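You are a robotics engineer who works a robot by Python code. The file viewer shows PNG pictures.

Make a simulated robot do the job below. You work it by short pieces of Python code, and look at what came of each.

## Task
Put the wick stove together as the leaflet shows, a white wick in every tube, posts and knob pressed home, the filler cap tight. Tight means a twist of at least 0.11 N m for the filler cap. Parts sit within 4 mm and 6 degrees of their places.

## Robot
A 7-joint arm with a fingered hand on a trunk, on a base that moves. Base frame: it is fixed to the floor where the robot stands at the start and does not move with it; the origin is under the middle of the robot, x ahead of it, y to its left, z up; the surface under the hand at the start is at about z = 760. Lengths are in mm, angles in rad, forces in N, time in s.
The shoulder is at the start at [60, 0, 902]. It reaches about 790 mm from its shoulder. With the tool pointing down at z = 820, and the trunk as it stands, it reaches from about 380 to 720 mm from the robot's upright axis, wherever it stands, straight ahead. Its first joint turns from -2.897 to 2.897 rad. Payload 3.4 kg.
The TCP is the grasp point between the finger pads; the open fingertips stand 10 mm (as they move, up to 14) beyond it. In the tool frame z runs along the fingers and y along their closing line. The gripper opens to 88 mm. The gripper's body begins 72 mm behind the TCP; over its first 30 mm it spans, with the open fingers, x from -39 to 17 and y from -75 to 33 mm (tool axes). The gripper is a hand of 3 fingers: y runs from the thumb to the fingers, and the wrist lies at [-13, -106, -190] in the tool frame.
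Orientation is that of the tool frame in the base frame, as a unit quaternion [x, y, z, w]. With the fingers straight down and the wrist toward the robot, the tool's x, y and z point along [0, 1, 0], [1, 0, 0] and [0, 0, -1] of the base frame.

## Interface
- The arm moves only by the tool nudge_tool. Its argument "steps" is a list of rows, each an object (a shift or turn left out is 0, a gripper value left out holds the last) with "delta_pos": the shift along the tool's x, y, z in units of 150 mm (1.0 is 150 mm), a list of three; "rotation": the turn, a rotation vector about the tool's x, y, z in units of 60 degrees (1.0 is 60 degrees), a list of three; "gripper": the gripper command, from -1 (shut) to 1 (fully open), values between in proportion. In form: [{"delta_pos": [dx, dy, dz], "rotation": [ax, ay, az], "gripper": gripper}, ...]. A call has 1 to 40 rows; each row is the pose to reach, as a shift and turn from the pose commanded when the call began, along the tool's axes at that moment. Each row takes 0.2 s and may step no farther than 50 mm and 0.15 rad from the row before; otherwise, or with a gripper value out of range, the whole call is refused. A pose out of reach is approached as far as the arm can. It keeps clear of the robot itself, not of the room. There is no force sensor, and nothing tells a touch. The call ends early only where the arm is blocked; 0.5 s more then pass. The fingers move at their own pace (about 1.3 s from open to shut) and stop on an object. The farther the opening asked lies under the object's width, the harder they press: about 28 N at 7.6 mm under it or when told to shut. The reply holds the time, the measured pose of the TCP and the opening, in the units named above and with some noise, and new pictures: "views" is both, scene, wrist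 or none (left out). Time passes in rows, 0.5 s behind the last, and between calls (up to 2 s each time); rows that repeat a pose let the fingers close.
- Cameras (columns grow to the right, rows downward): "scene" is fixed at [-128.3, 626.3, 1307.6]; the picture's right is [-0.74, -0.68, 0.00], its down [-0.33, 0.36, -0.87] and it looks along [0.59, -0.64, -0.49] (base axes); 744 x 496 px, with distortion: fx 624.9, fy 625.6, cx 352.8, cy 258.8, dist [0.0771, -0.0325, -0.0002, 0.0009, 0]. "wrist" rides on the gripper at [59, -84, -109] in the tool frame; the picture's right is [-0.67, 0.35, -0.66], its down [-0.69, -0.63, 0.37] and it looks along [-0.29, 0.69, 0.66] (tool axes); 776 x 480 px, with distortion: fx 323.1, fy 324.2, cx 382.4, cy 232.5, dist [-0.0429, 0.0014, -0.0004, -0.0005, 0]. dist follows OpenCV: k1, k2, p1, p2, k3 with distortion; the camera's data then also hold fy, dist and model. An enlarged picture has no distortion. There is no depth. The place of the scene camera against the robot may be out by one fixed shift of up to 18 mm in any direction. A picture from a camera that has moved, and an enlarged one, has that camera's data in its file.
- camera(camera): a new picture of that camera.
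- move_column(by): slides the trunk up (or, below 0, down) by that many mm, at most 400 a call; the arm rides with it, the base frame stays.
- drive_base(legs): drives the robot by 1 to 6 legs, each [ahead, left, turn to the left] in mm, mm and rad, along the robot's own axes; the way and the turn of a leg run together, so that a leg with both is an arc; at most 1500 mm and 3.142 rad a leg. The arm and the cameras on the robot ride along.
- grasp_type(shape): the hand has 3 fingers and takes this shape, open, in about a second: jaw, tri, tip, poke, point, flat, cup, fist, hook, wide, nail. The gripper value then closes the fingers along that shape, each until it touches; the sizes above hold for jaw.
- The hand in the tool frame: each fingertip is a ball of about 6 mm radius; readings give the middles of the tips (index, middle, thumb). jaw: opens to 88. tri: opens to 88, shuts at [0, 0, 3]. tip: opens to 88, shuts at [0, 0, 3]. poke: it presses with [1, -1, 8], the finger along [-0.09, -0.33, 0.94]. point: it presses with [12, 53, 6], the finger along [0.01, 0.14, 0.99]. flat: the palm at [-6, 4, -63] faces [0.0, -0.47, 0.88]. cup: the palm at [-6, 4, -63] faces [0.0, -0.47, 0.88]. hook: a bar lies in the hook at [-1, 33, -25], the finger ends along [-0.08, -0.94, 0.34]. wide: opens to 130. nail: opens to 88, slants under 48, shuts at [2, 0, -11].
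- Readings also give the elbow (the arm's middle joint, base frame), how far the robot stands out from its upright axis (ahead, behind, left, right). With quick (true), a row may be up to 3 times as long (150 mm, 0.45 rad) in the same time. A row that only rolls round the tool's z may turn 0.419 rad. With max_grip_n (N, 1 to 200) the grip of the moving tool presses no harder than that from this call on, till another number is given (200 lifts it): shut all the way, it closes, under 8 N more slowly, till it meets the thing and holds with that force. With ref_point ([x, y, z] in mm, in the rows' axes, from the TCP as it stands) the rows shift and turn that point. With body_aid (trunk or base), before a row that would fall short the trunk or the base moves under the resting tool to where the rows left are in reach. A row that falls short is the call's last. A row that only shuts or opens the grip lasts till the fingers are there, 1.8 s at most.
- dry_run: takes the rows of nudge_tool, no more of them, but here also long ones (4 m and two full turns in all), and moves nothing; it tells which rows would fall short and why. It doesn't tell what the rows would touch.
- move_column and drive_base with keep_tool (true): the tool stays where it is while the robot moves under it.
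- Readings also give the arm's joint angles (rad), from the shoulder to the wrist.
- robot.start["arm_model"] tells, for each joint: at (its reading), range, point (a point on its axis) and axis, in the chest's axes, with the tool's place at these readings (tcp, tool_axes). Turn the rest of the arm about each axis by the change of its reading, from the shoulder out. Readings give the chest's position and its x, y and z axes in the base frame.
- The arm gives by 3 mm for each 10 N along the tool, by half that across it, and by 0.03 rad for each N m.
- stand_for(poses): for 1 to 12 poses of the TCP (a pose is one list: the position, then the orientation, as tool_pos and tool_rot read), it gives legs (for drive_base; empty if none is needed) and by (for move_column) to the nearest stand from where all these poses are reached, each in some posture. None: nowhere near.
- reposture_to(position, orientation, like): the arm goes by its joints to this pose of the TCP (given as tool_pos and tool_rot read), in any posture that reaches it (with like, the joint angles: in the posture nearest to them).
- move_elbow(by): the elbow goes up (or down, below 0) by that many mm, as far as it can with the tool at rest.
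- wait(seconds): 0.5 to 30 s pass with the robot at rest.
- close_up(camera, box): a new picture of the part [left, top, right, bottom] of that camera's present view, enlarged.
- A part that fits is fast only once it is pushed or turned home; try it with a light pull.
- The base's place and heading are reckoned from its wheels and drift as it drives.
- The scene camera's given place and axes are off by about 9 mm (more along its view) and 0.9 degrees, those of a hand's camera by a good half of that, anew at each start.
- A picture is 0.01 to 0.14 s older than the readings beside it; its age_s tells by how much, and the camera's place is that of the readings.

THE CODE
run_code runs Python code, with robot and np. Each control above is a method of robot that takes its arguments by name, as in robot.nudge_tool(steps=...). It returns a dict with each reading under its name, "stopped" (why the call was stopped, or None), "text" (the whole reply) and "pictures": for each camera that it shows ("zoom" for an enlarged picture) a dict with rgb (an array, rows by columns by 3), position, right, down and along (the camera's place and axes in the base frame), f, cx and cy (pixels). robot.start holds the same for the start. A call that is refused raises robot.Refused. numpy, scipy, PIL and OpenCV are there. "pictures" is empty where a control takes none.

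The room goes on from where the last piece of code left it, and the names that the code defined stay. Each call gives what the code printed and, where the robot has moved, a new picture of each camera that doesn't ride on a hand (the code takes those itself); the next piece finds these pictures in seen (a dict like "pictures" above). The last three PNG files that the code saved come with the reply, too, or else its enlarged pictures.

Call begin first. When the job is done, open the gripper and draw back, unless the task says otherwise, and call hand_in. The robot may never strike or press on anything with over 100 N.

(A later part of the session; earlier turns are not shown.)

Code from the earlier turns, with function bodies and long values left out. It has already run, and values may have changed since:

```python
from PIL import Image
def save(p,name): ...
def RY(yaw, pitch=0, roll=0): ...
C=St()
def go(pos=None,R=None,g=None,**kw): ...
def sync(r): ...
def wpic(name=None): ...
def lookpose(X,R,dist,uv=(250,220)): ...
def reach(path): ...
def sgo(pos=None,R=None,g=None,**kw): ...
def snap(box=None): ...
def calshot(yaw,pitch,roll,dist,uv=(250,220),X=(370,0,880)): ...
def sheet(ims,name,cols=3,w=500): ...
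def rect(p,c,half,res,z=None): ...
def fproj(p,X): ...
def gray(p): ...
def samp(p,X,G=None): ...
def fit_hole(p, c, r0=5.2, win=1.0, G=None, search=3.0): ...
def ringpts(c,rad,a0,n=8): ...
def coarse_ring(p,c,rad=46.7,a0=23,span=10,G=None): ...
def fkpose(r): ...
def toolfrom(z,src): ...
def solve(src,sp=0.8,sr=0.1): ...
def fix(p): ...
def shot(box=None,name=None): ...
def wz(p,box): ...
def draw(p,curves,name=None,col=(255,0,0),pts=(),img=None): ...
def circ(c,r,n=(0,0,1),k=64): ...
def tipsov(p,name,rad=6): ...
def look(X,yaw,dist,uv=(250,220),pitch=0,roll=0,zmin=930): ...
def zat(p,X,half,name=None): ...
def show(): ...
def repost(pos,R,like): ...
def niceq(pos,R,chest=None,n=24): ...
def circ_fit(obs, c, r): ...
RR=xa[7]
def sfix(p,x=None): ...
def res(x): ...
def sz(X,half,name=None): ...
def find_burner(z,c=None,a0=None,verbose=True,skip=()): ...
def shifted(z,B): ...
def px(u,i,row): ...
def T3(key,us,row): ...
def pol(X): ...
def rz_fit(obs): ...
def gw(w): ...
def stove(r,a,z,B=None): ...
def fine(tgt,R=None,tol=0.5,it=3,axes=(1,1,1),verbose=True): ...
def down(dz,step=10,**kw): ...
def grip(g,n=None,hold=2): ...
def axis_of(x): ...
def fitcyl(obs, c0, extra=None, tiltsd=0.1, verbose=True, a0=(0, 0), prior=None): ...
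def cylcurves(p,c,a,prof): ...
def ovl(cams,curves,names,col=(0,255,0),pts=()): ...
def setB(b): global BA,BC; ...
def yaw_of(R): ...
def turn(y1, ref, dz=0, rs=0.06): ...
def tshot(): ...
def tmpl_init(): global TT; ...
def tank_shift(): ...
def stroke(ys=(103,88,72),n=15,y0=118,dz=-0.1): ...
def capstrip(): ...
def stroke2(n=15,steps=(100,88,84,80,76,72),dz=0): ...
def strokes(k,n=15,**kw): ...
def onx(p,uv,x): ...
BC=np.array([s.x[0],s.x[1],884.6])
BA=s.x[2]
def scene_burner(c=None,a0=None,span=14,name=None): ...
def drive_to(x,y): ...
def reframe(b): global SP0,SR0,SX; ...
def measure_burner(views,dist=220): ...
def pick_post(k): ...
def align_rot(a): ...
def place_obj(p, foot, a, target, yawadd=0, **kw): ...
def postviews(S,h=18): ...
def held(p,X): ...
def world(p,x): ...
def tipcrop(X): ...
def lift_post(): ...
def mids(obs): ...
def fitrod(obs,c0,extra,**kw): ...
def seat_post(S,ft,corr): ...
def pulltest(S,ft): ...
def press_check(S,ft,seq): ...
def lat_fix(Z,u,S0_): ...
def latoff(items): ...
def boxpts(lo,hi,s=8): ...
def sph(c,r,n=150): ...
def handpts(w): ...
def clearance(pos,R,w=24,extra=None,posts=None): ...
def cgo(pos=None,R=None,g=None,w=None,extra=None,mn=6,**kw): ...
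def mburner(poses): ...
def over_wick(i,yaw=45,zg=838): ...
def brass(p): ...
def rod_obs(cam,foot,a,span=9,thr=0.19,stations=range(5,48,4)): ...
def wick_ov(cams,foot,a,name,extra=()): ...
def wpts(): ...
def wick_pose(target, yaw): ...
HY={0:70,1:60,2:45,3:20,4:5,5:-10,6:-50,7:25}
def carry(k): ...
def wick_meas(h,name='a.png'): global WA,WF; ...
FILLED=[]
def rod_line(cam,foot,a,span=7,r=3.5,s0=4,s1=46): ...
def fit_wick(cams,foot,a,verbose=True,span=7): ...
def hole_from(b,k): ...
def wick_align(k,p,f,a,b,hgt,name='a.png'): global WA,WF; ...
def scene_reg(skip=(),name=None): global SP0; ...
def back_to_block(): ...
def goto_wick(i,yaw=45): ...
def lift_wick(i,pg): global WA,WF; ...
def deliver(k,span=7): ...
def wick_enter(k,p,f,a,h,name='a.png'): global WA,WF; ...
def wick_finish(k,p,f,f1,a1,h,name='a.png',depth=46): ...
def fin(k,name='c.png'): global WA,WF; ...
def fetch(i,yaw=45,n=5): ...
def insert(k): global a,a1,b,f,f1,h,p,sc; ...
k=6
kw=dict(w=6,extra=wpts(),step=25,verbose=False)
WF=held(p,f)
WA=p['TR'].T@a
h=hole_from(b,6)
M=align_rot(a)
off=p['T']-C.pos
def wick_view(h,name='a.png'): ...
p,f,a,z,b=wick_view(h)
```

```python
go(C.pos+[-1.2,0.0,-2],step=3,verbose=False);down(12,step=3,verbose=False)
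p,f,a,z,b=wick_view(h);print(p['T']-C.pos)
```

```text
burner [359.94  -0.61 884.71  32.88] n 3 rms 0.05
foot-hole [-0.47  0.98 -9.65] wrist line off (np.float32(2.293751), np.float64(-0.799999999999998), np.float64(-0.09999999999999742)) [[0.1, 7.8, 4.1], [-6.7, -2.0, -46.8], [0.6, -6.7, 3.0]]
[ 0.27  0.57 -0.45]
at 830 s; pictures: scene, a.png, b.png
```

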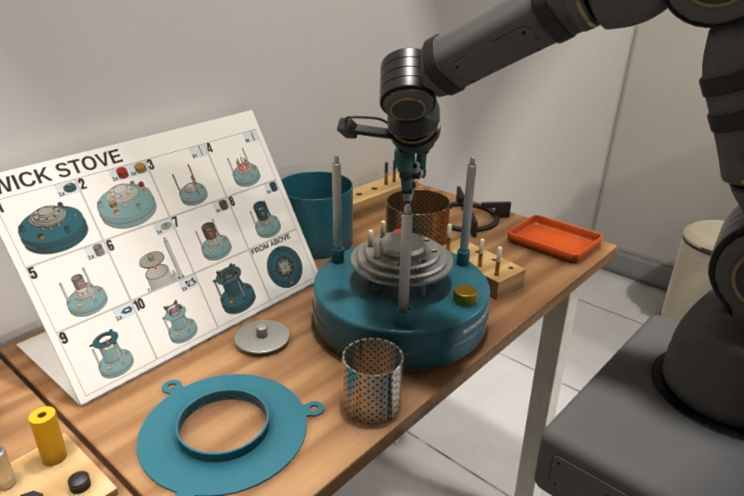

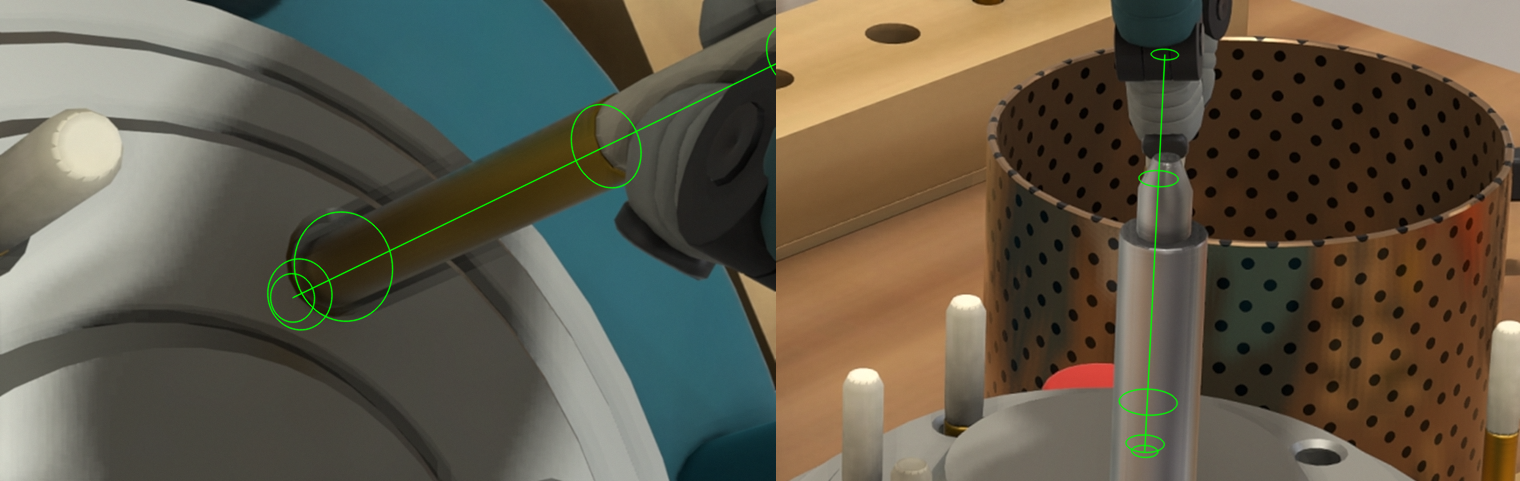

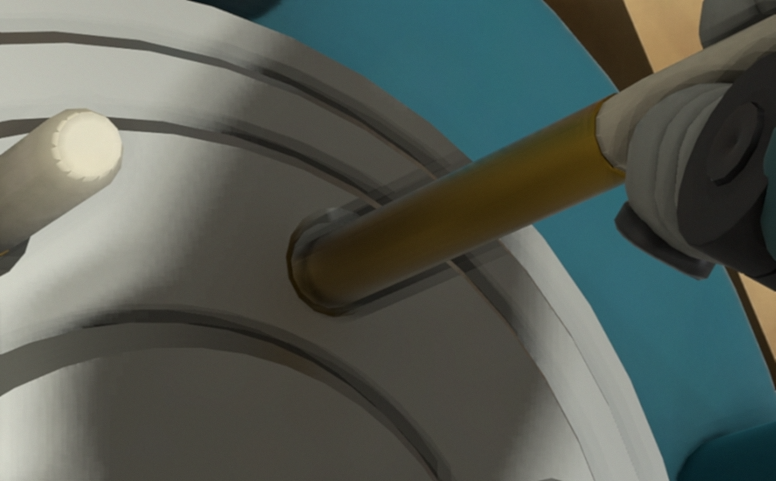

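```python
h=hole_from(b,6);f1=f+a*9;a1=a;fin(6)
def fetch(i,yaw=45,n=5):
    global WF,WA
    back_to_block();grip(gw(22));p=goto_wick(i,yaw);grip(-1,n);p=shot();sc=lift_wick(i,p)
    assert sc[0]>1.8,sc
    if sc[1]<1.8:
        print('scene hidden');WF=np.array([0,-2,WF[2]]);WA=np.array([0,0.025,-1]);WA/=np.linalg.norm(WA)
fetch(3,yaw=50);p,f,a,b,h,sc=deliver(5)
```

```text
grip off axis [-1.07 -0.01]
deep [ 0.38 -0.61 25.52] off [ 0.64 -0.03  1.07]
grip w 21.1 [[0.6, 15.8, 2.5], [-6.4, -3.0, -40.0], [0.2, -15.7, 1.6]]
grip w 23.2 [[0.6, 15.8, 2.5], [-6.4, -3.0, -40.0], [0.5, -17.1, 2.3]]
fine 2 T [ 403.22 -185.04  838.42] e [ 0.04  0.67 -0.42] off [ 1.54 -0.94  0.76] tilt [ 0.11 -0.16 -0.12]
t 851.2 pos [ 403.8 -184.3  838.2] err [ 2.12 -0.2   0.53] rerr [ 0.03 -0.25 -0.13] w 23.4 q [ 0.63  0.81  0.1   1.38  0.7   0.98 -1.84] elb [ 106. -142. 1178.] chest 1021.2
grip w 3.2 [[1.1, 6.7, 4.4], [-7.4, -3.0, -46.2], [0.1, -9.4, 1.8]]
wick foot [ 397.98 -188.08  871.37] tilt [1.37 4.15] score [2.0, 3.11]
in hand [ 0.43 -4.9  75.15] [1.59 4.22] 3.2
t 866.1 pos [347.7 -48.4 989.6] err [-0.24 -1.05  1.73] rerr [-0.24 -0.01  0.09] w 3.5 q [ 0.28 -0.11  0.17  2.17 -0.03  0.37  0.11] elb [ -64.  -14. 1284.] chest 1021.2
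burner [359.54  -1.01 886.01  32.91] n 4 rms 0.1
wick foot [343.75 -43.6  914.52] tilt [ 3.79 -2.26] score [2.44, 2.81]
change in hand [ 1.86 -5.68 -0.41] [[0.3, 7.0, 3.0], [-6.9, -3.1, -44.5], [0.7, -7.9, 1.3]]
burner [359.49  -0.61 885.24  32.89] n 4 rms 0.03
wick foot [350.26 -44.29 891.67] tilt [-0.95  1.02] score [2.24, 2.8]
change in hand [-0.11 -0.05 -0.01] [[0.3, 7.0, 3.0], [-6.9, -3.1, -44.5], [0.7, -7.9, 1.3]]
  foot-hole [0.67 0.86 7.07]
at 868 s; pictures: scene, c.png, b.png, a.png
```

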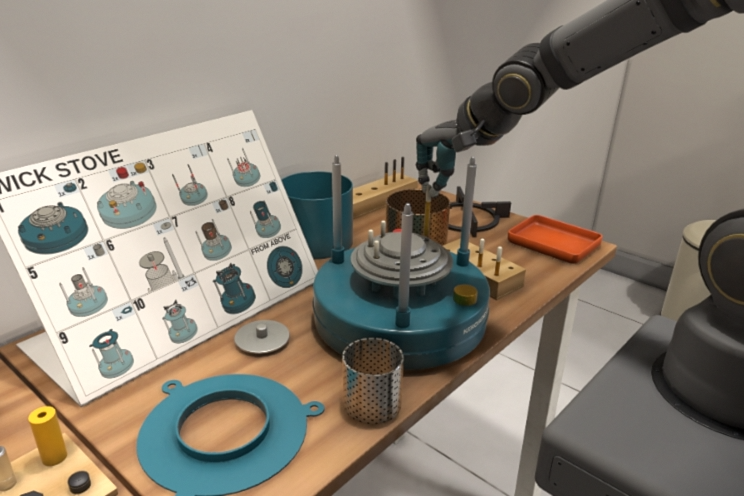

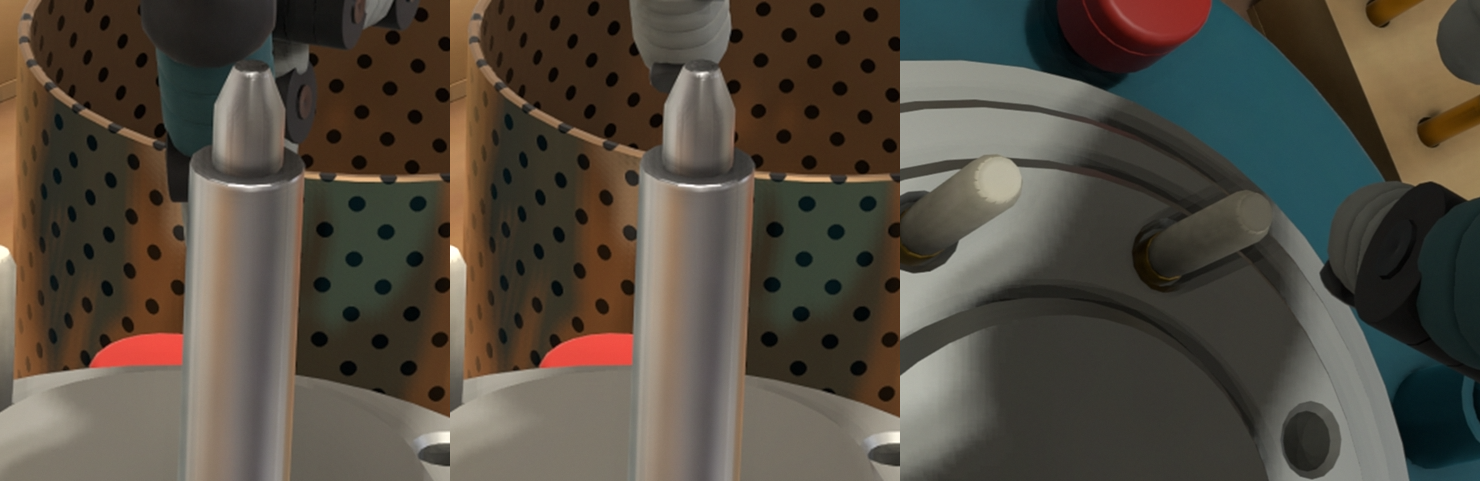

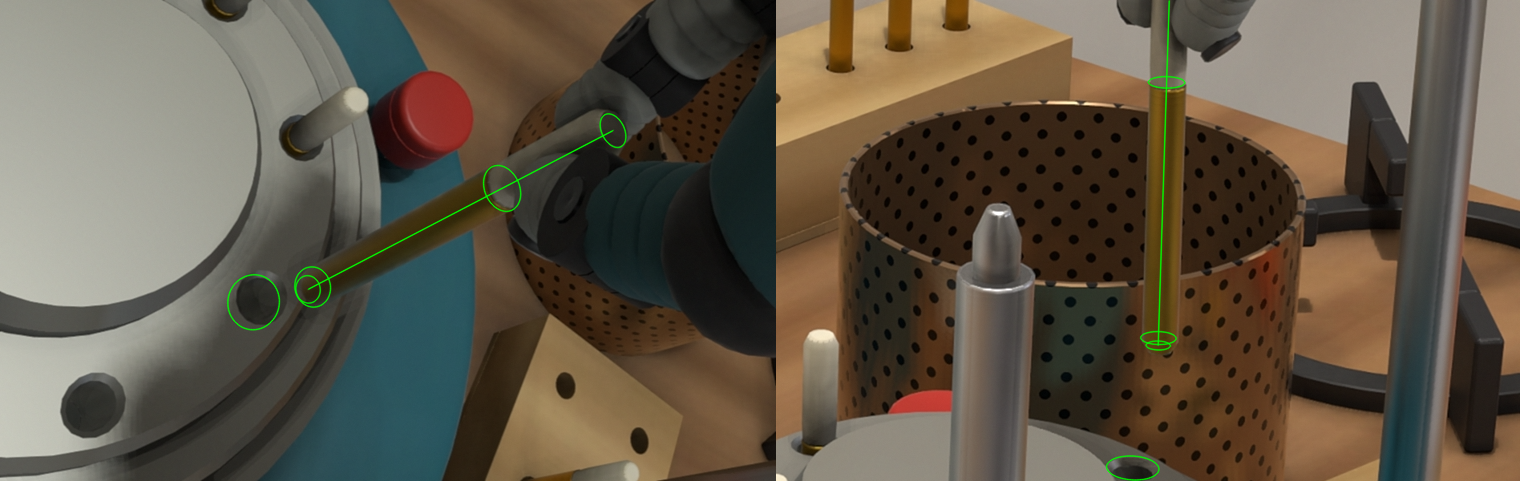

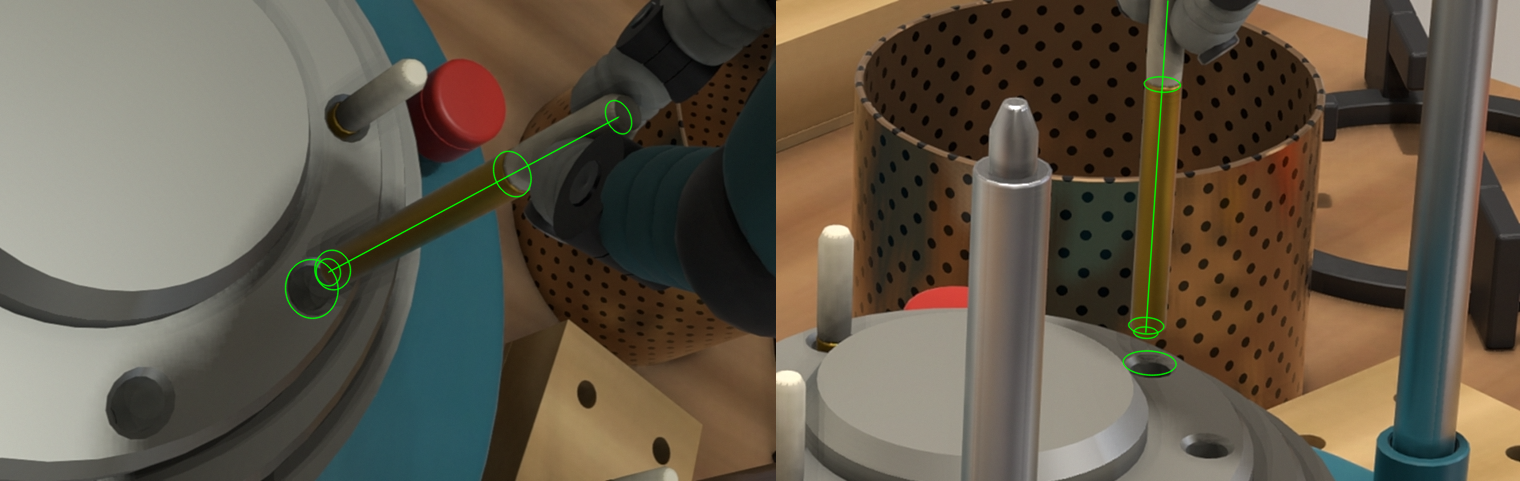

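```python
WF=held(p,f);WA=p['TR'].T@a;print(WF,np.degrees(WA[:2]),'grip point',WF+WA*(WF[2]-3))
p,f,a,z,b=wick_view(h)
```

```text
[  2.18 -10.63  74.73] [0.88 7.3 ] grip point [ 3.29 -1.49  3.59]
burner [359.49  -0.6  885.21  32.88] n 4 rms 0.04
foot-hole [0.68 0.85 7.08] wrist line off (np.float32(2.2243686), np.float64(-0.699999999999998), np.float64(0.20000000000000284)) [[0.3, 7.0, 3.0], [-6.9, -3.1, -44.5], [0.7, -7.9, 1.3]]
at 869 s; pictures: scene, a.png, b.png
```

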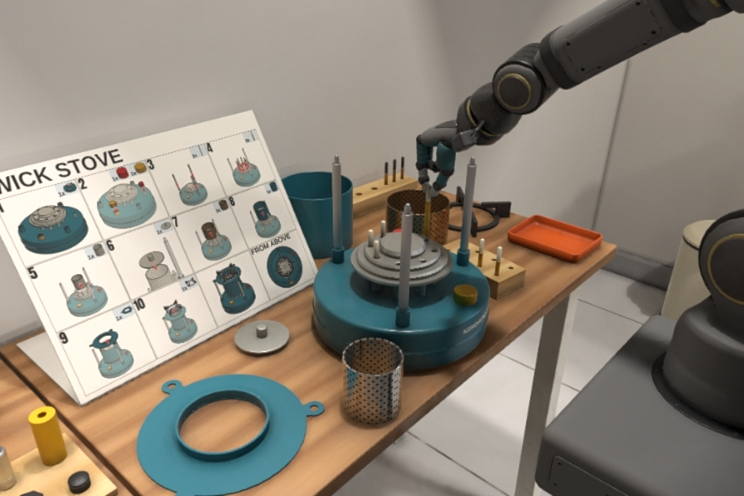

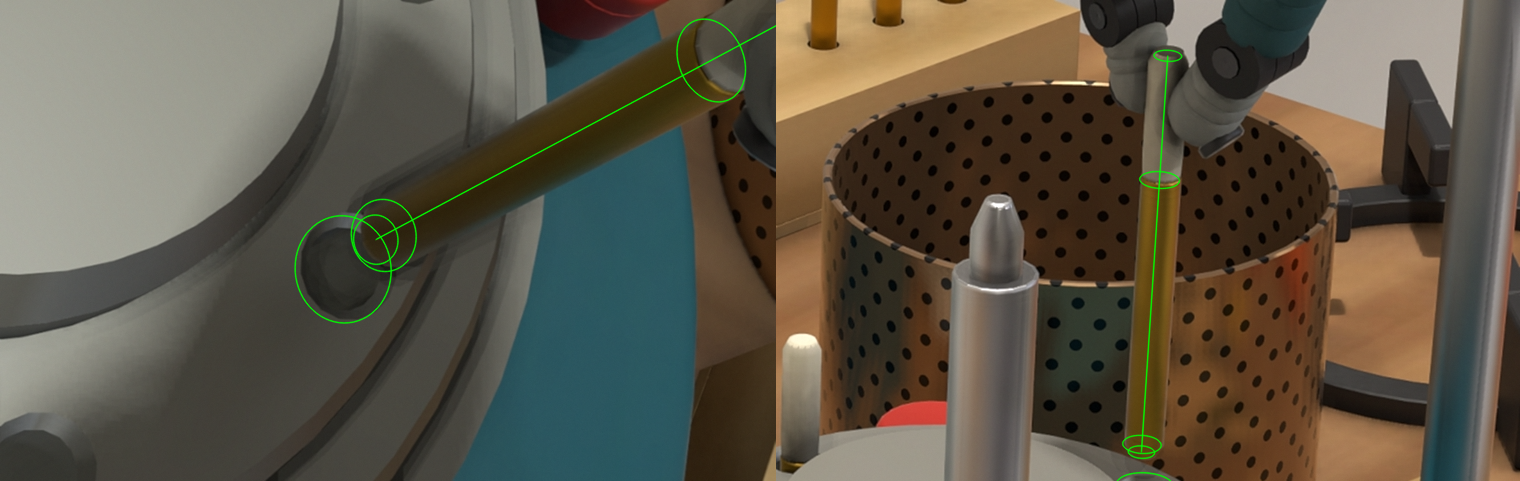

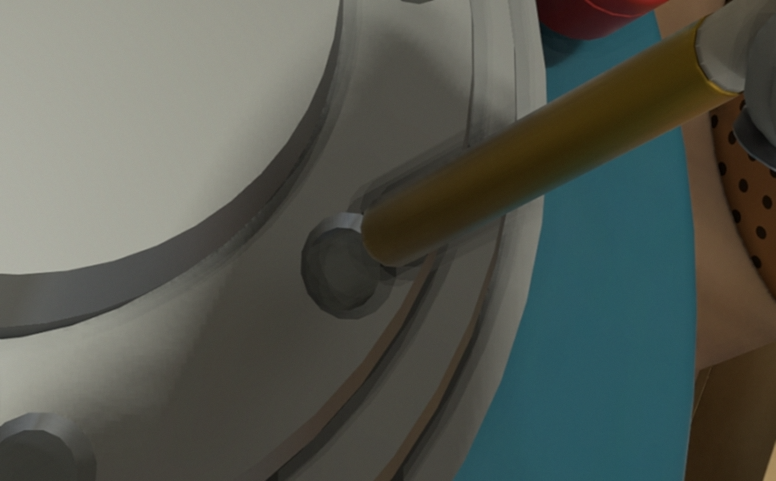

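```python
h=hole_from(b,5);f=f+[0.4,-0.4,0]
p,f,f1,a1=wick_enter(5,p,f,a,h,'a.png');zat(p,h+[0,0,10],22,'b.png');
```

```text
wick foot [351.27 -47.17 884.82] tilt [-2.01  2.81] score [2.45, 2.74]
enter: foot [-0.35  0.27 -8.86] off [ 0.27 -0.05  1.09] at mouth [ 1.68 -2.03  0.22]
at 872 s; pictures: scene, a.png, b.png
```

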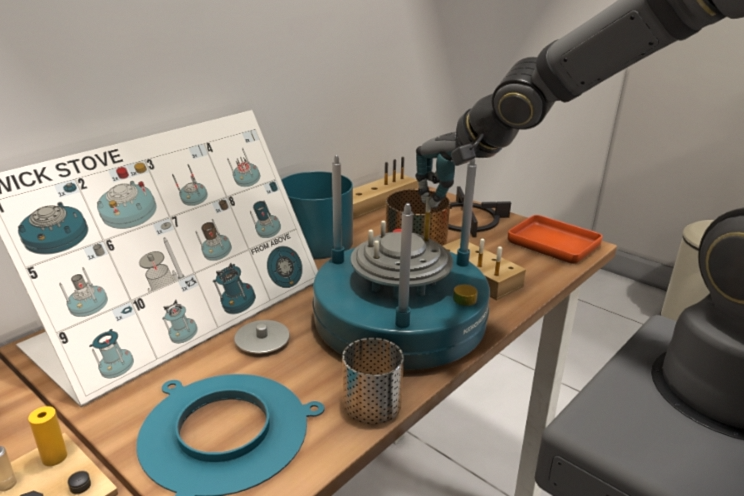

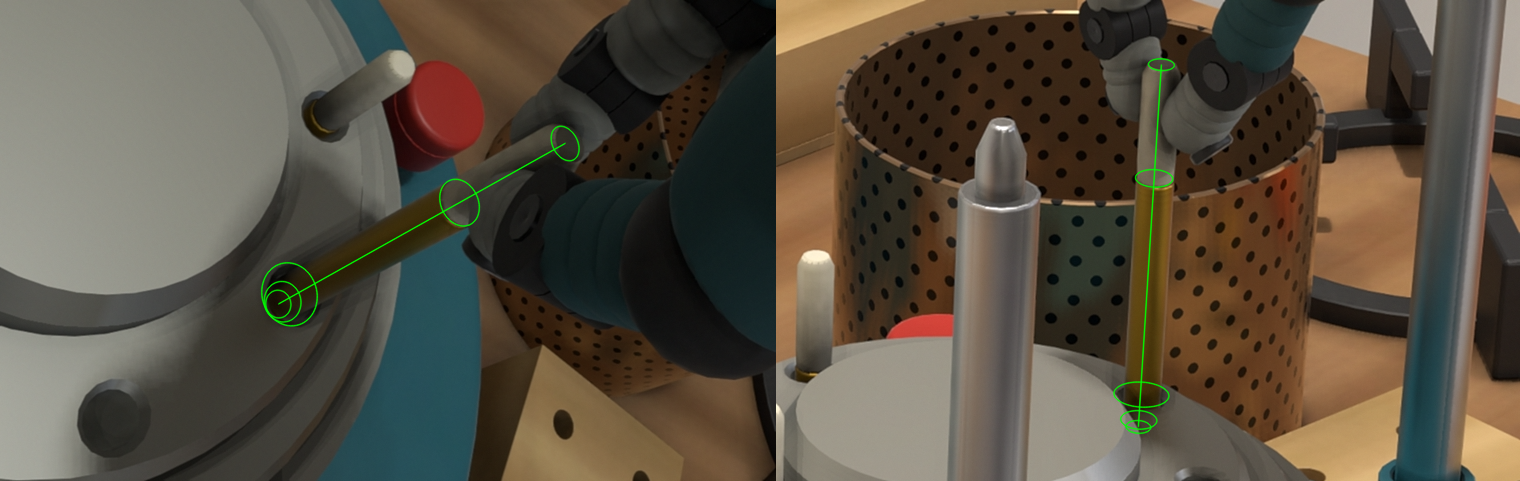

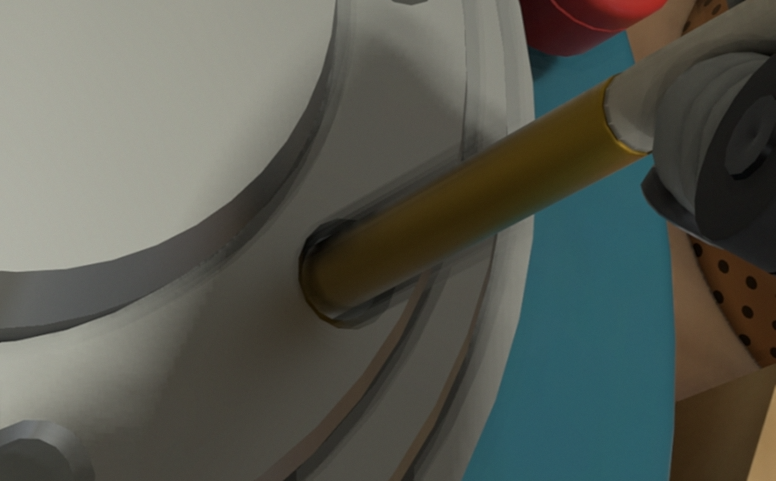

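```python
a1=p['TR']@WA;f1=f+a1*9;fin(5)
HY[4]=12
fetch(2,yaw=45);p,f,a,b,h,sc=deliver(4)
```

```text
grip off axis [-1.5   1.45]
deep [-0.24  0.28 24.39] off [0.06 0.24 1.5 ]
grip w 16.1 [[0.4, 14.8, 3.8], [-7.9, -3.2, -39.8], [0.2, -15.0, 2.1]]
grip w 22.2 [[0.2, 15.8, 3.0], [-7.9, -3.2, -39.8], [0.0, -17.2, 3.4]]
fine 2 T [ 366.62 -179.6   838.22] e [ 0.65  0.29 -0.22] off [ 1.19 -0.33  1.4 ] tilt [-0.1  -0.01  0.14]
t 892.1 pos [ 366.6 -179.   837.7] err [1.17 0.27 0.88] rerr [-0.11  0.04  0.08] w 22.3 q [ 0.68  0.66  0.11  1.63  0.77  0.87 -1.9 ] elb [  82. -132. 1208.] chest 1022.3
grip w 2.4 [[0.4, 6.8, 3.7], [-6.2, -3.0, -46.5], [0.0, -7.7, 1.7]]
wick foot [ 356.58 -183.19  872.15] tilt [ 1.08 -0.86] score [1.96, 1.09]
in hand [ 4.34 -7.27 75.04] [-1.4   0.04] 2.8
scene hidden
t 906.7 pos [320.3 -25.4 987.1] err [-0.08 -0.29 -0.57] rerr [ 0.19 -0.18  0.18] w 1.2 q [ 0.27 -0.16  0.1   2.2   0.51  0.52 -0.74] elb [ -75.  -12. 1283.] chest 1022.3
burner [358.82  -0.06 884.31  32.88] n 3 rms 0.09
wick foot [322.48 -25.69 912.84] tilt [-2.57  1.03] score [2.04, 2.85]
change in hand [-1.26  1.98  0.04] [[0.8, 6.9, 2.6], [-7.4, -2.1, -44.7], [1.3, -8.4, 2.2]]
burner [358.85  -0.94 885.22  32.95] n 3 rms 0.03
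wick foot [321.51 -25.05 892.03] tilt [ 1.38 -2.15] score [1.95, 2.86]
change in hand [0.71 0.38 0.02] [[0.8, 6.9, 2.6], [-7.4, -2.1, -44.7], [1.3, -8.4, 2.2]]
  foot-hole [1.07 0.5  7.43]
at 909 s; pictures: scene, c.png, b.png, a.png
```

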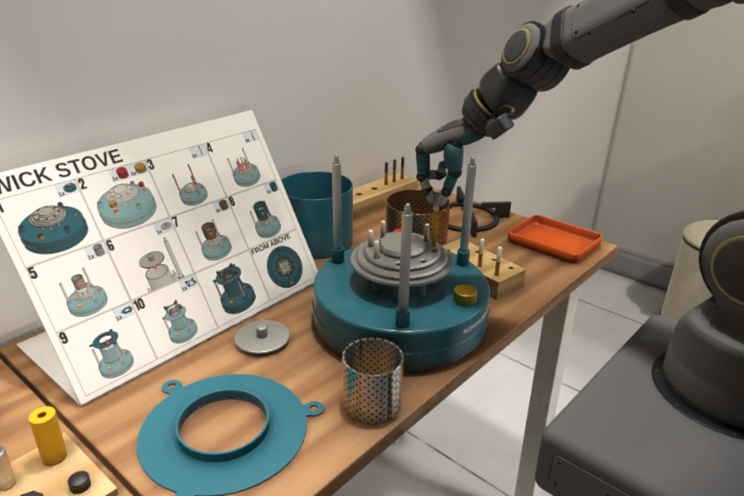

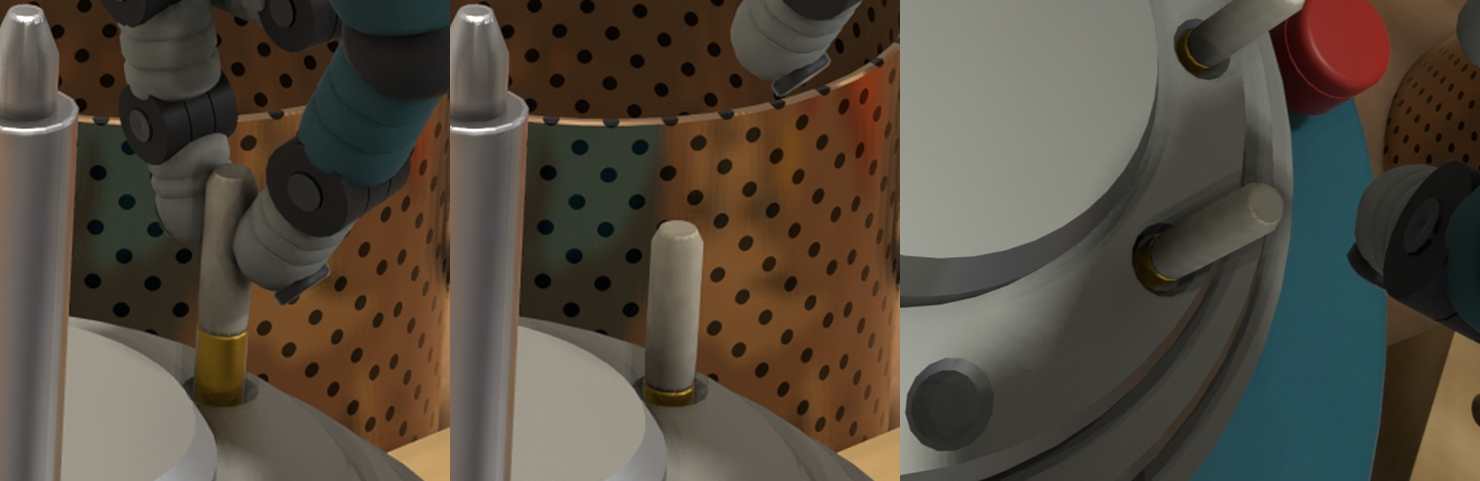

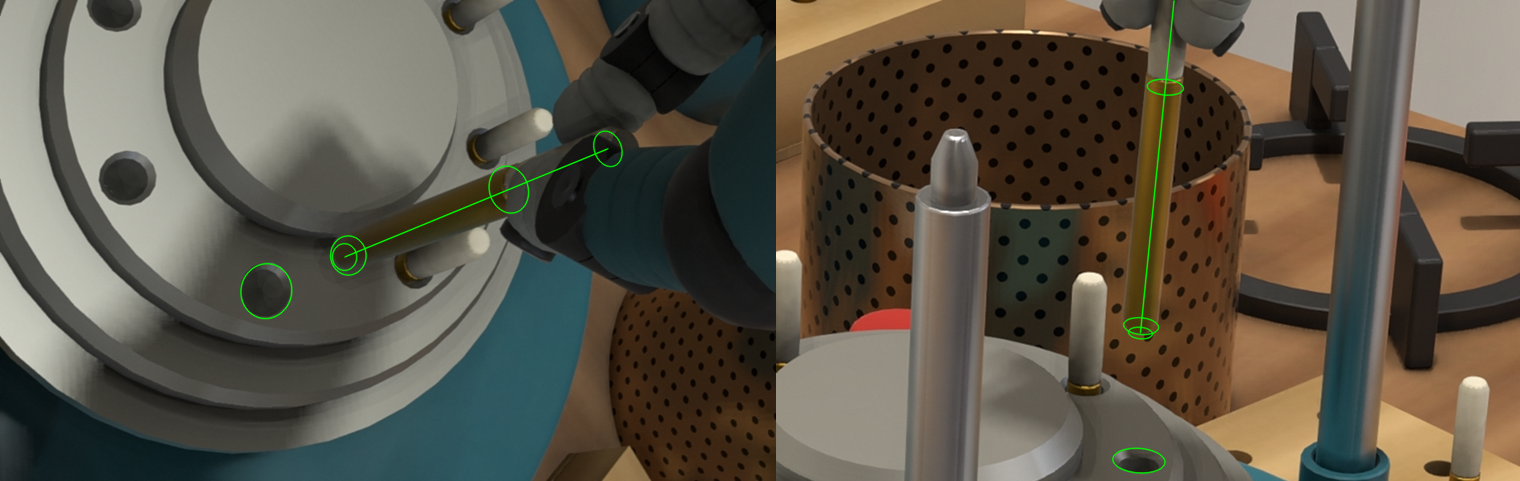

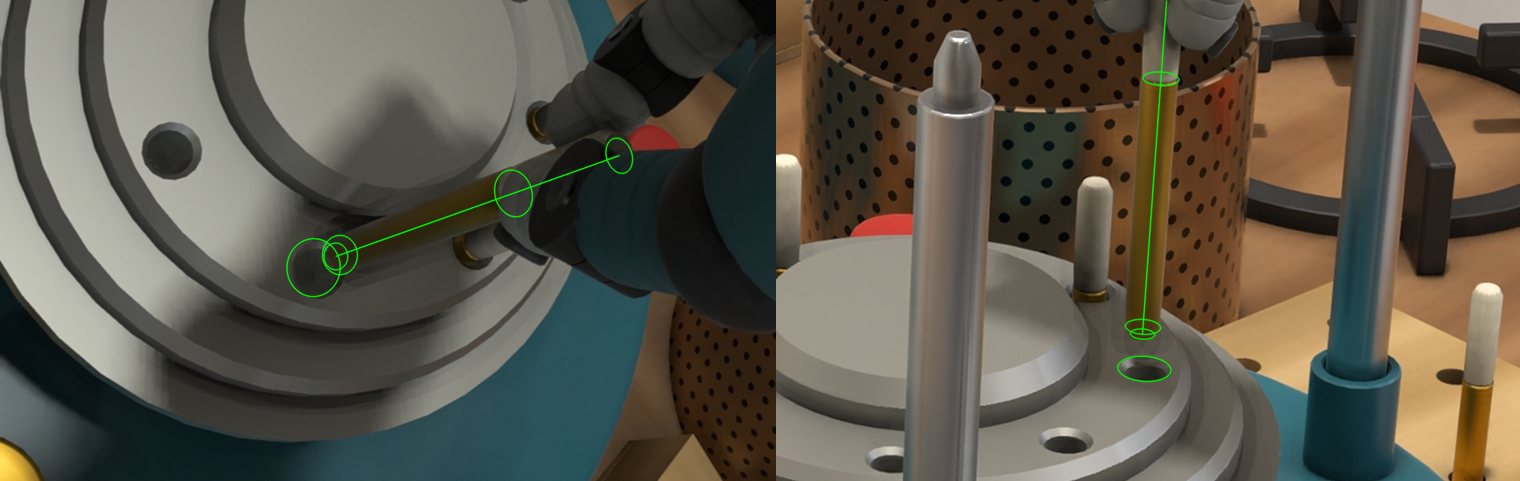

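```python
WF=held(p,f);WA=p['TR'].T@a;print(WF,np.degrees(WA[:2]),'grip point',WF+WA*(WF[2]-3))
p,f,a,z,b=wick_view(h)
Image.fromarray(np.clip((z['rgb']/255.)**0.6*255,0,255).astype(np.uint8)).save('b.png')
```

```text
[-0.55  0.36 75.1 ] [-0.7   0.15] grip point [-1.43  0.55  3.01]
burner [358.85  -0.96 885.19  32.95] n 3 rms 0.03
foot-hole [1.07 0.5  7.43] wrist line off (np.float32(1.922651), np.float64(2.6645352591003757e-15), np.float64(2.6645352591003757e-15)) [[0.8, 6.9, 2.6], [-7.4, -2.1, -44.7], [1.3, -8.4, 2.2]]
at 909 s; pictures: scene, a.png, b.png
```

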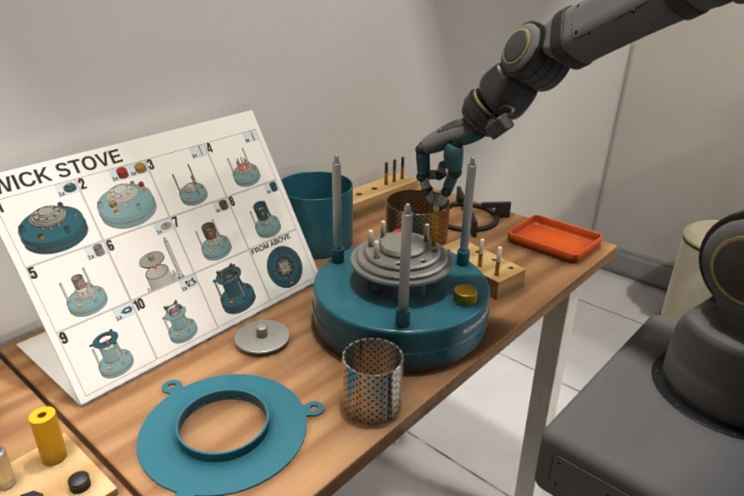

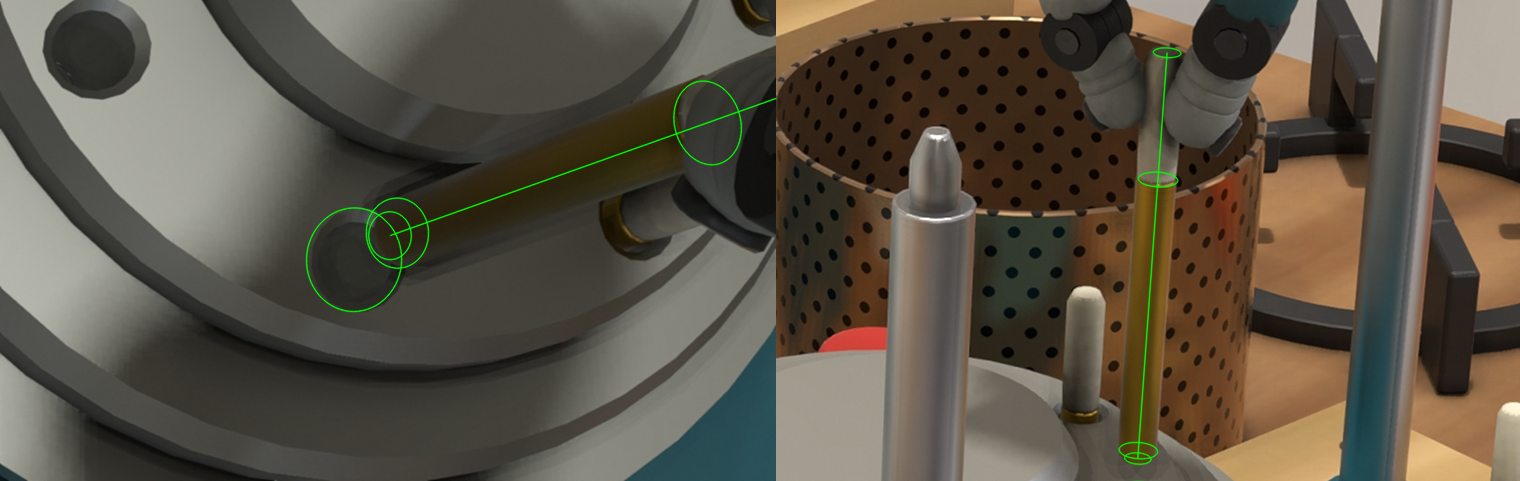

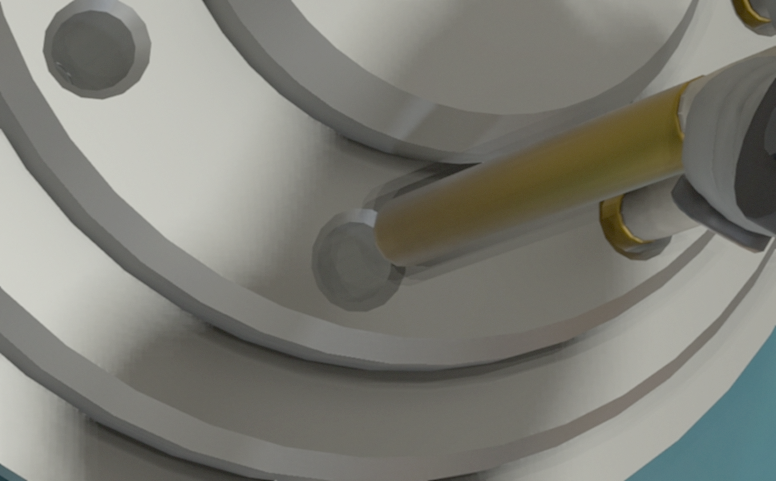

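```python
h=hole_from(b,4);f=f+[0.3,-0.1,0]
p,f,f1,a1=wick_enter(4,p,f,a,h,'a.png');z=zat(p,h+[0,0,10],22);Image.fromarray(np.clip((z['rgb']/255.)**0.6*255,0,255).astype(np.uint8)).save('b.png')
```

```text
wick foot [318.99 -24.86 887.  ] tilt [ 0.89 -1.11] score [2.43, 2.79]
enter: foot [ 0.49 -0.28 -6.69] off [ 1.18 -1.16  1.98] at mouth [-1.45  0.7   2.4 ]
at 912 s; pictures: scene, a.png, b.png
```

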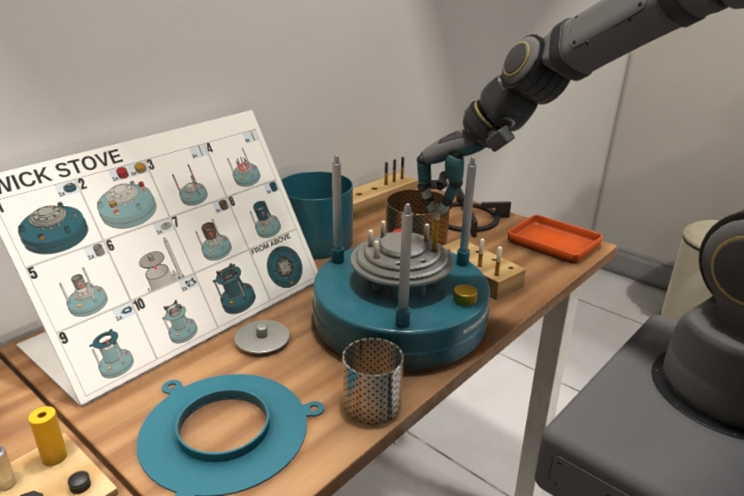

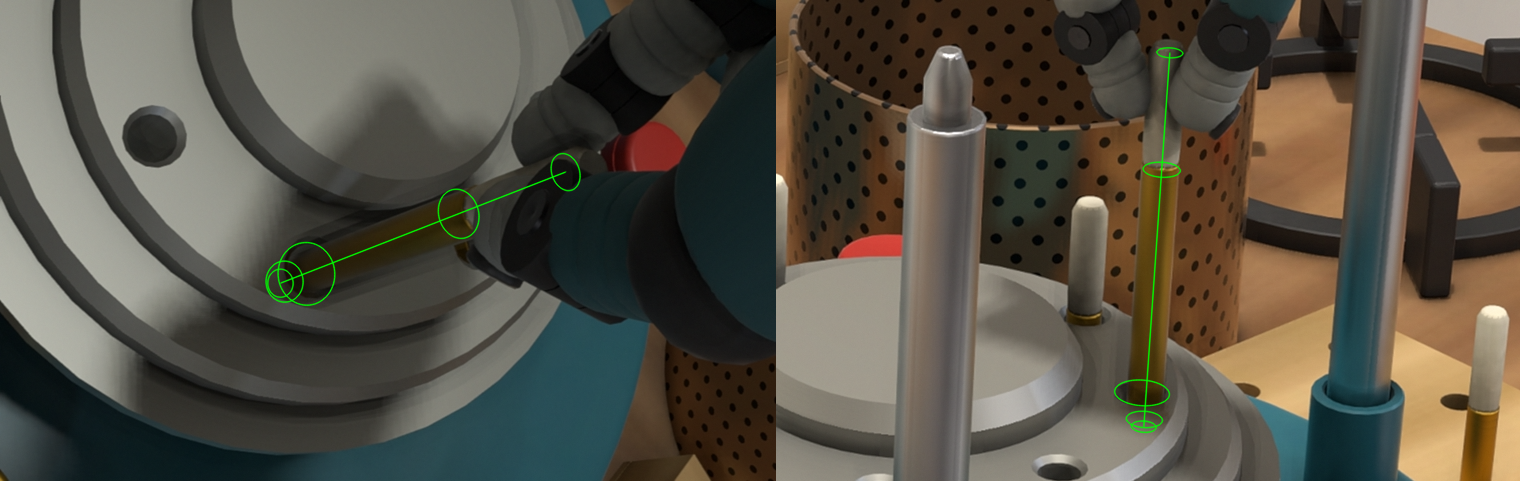

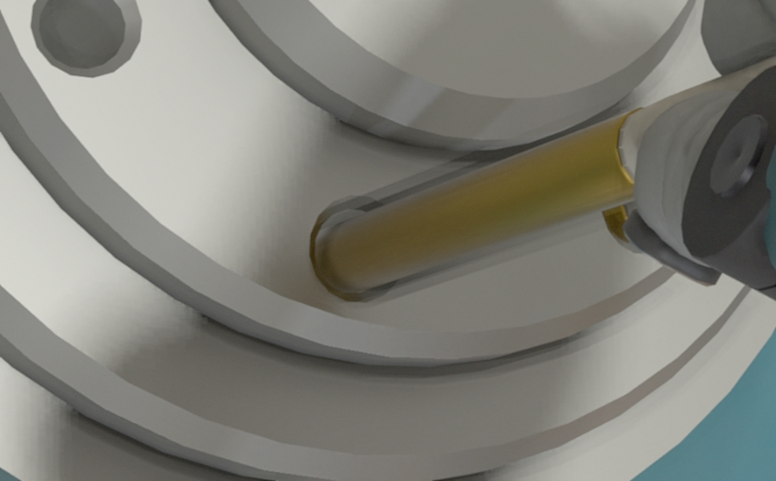

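```python
a1=p['TR']@WA;f1=f+a1*9;fin(4)
fetch(1,yaw=32);p,f,a,b,h,sc=deliver(2)
```

```text
grip off axis [ 2.08 -2.95]
deep [-0.75 -0.04 22.73] off [ 0.44 -1.19  0.78]
grip w 16.7 [[0.8, 15.1, 3.5], [-7.0, -3.3, -40.3], [-0.2, -15.1, 1.7]]
grip w 20.2 [[-0.8, 15.5, 5.0], [-6.5, -1.8, -40.6], [0.0, -16.9, 2.6]]
fine 1 T [ 332.4  -174.14  838.4 ] e [-0.31  0.05 -0.4 ] off [ 0.31 -0.19  0.71] tilt [-0.08  0.08  0.13]
t 931.1 pos [ 332.9 -174.6  837.8] err [ 0.81 -0.65  0.11] rerr [-0.2   0.11  0.36] w 20.0 q [ 0.7   0.5   0.11  1.91  0.93  0.69 -1.91] elb [  50. -115. 1235.] chest 1022.3
grip w 0.9 [[1.3, 6.0, 4.6], [-6.4, -3.1, -46.3], [0.2, -8.3, 3.2]]
wick foot [ 323.97 -177.54  872.92] tilt [6.64 4.01] score [2.77, 2.96]
in hand [  1.95 -10.02  75.04] [-0.31  7.64] 1.5
t 945.6 pos [334.8  36.2 989. ] err [-0.06 -0.64  0.69] rerr [0.01 0.25 0.  ] w 1.1 q [ 0.35  0.    0.2   2.07  0.93  0.78 -1.52] elb [ -38.  -22. 1283.] chest 1022.3
few holes 2
wick foot [336.61  40.66 912.92] tilt [-1.74 -2.88] score [2.61, 2.86]
change in hand [0.3  4.87 0.65] [[1.4, 5.8, 4.2], [-6.8, -2.8, -48.2], [1.7, -9.1, 3.0]]
few holes 2
wick foot [334.76  37.69 893.55] tilt [-0.61 -0.21] score [2.31, 2.33]
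change in hand [-0.17 -1.01 -0.07] [[1.4, 5.8, 4.2], [-6.8, -2.8, -48.2], [0.3, -9.1, 2.8]]
  foot-hole [ 0.94 -0.3   8.95]
at 948 s; pictures: scene, c.png, b.png, a.png
```

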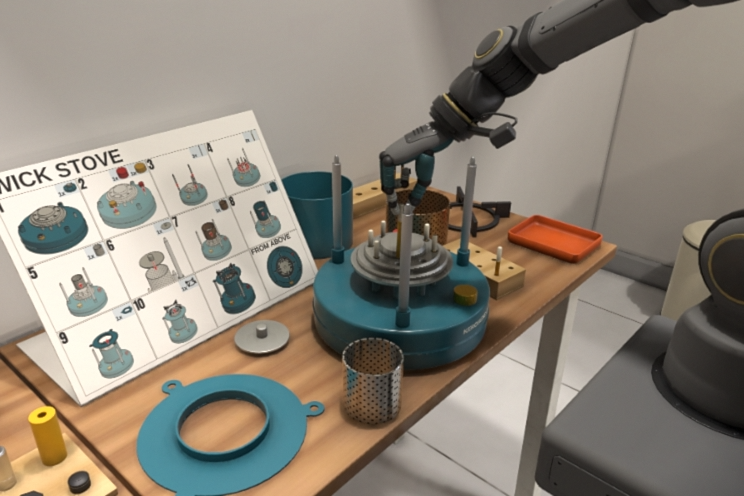

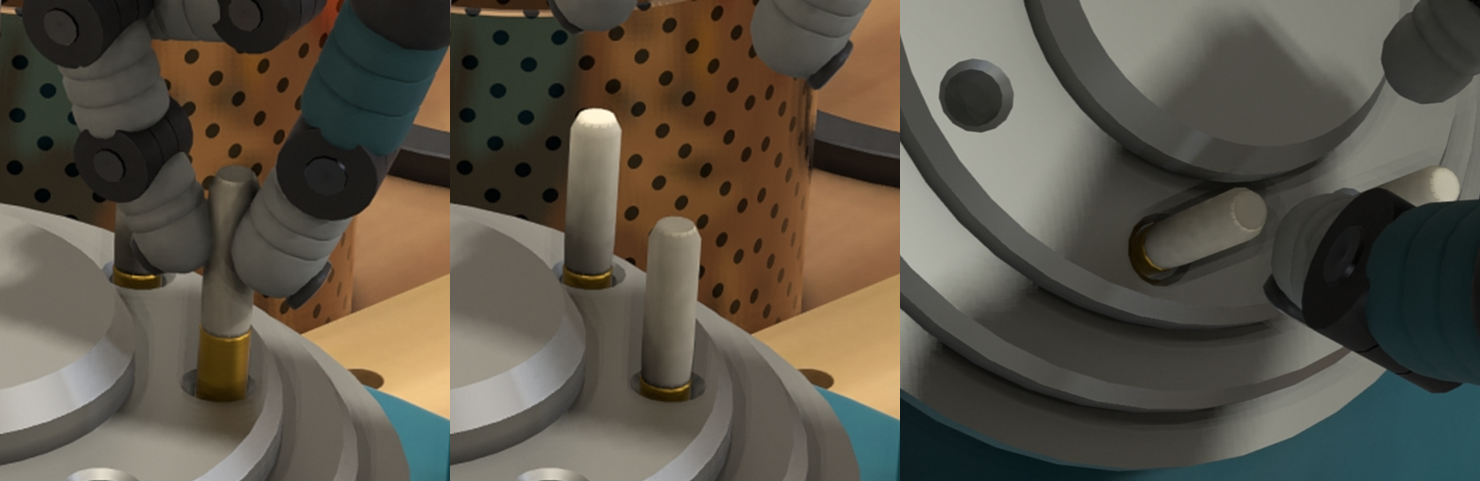

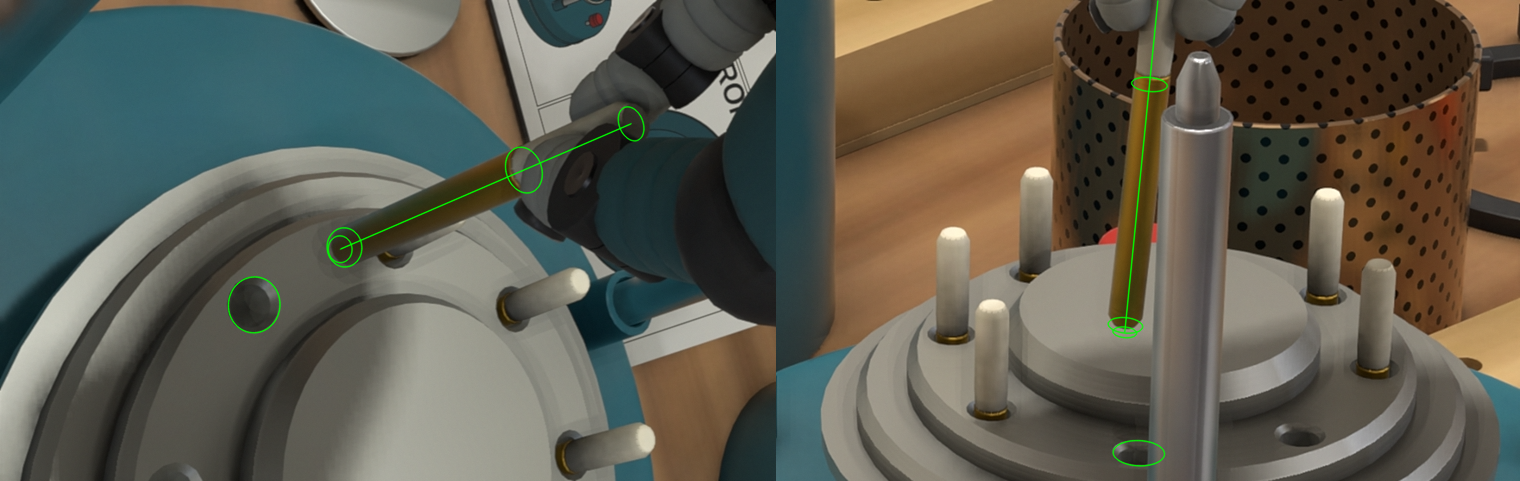

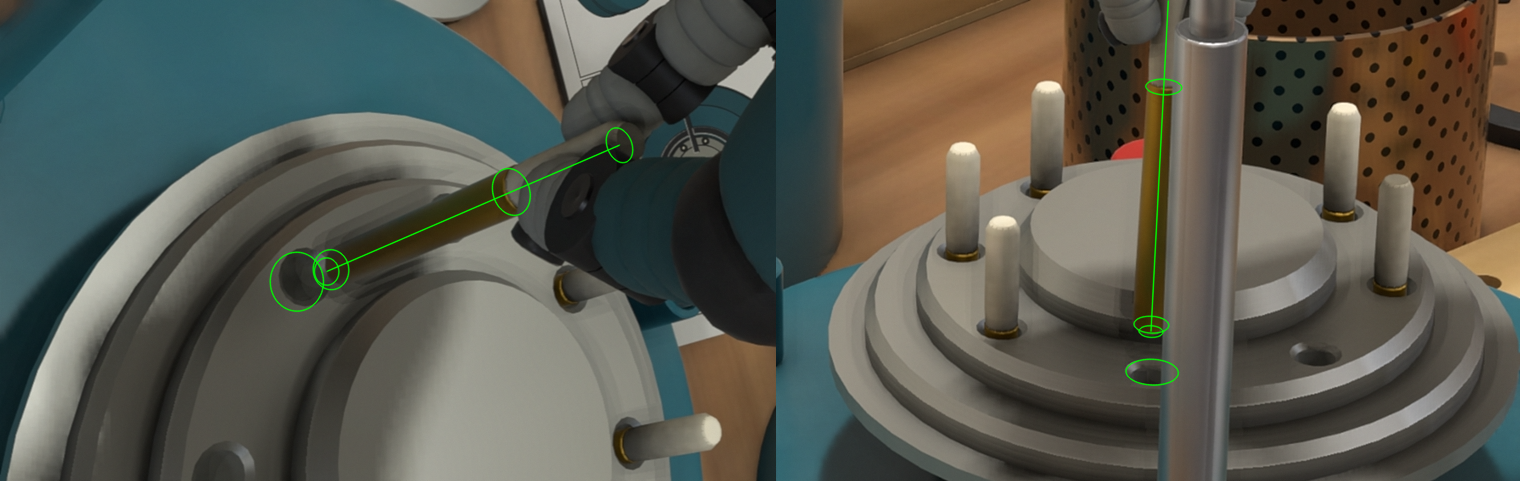

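```python
p,f,f1,a1=wick_enter(2,p,f,a,h,'a.png');z=zat(p,h+[0,0,10],22);Image.fromarray(np.clip((z['rgb']/255.)**0.6*255,0,255).astype(np.uint8)).save('b.png')
```

```text
wick foot [333.19  37.91 883.67] tilt [-0.6 -0.3] score [2.42, 2.02]
enter: foot [-1.06 -0.16 -9.93] off [ 0.01 -0.92  0.35] at mouth [-0.62 -0.07 -0.93]
at 950 s; pictures: scene, a.png, b.png
```

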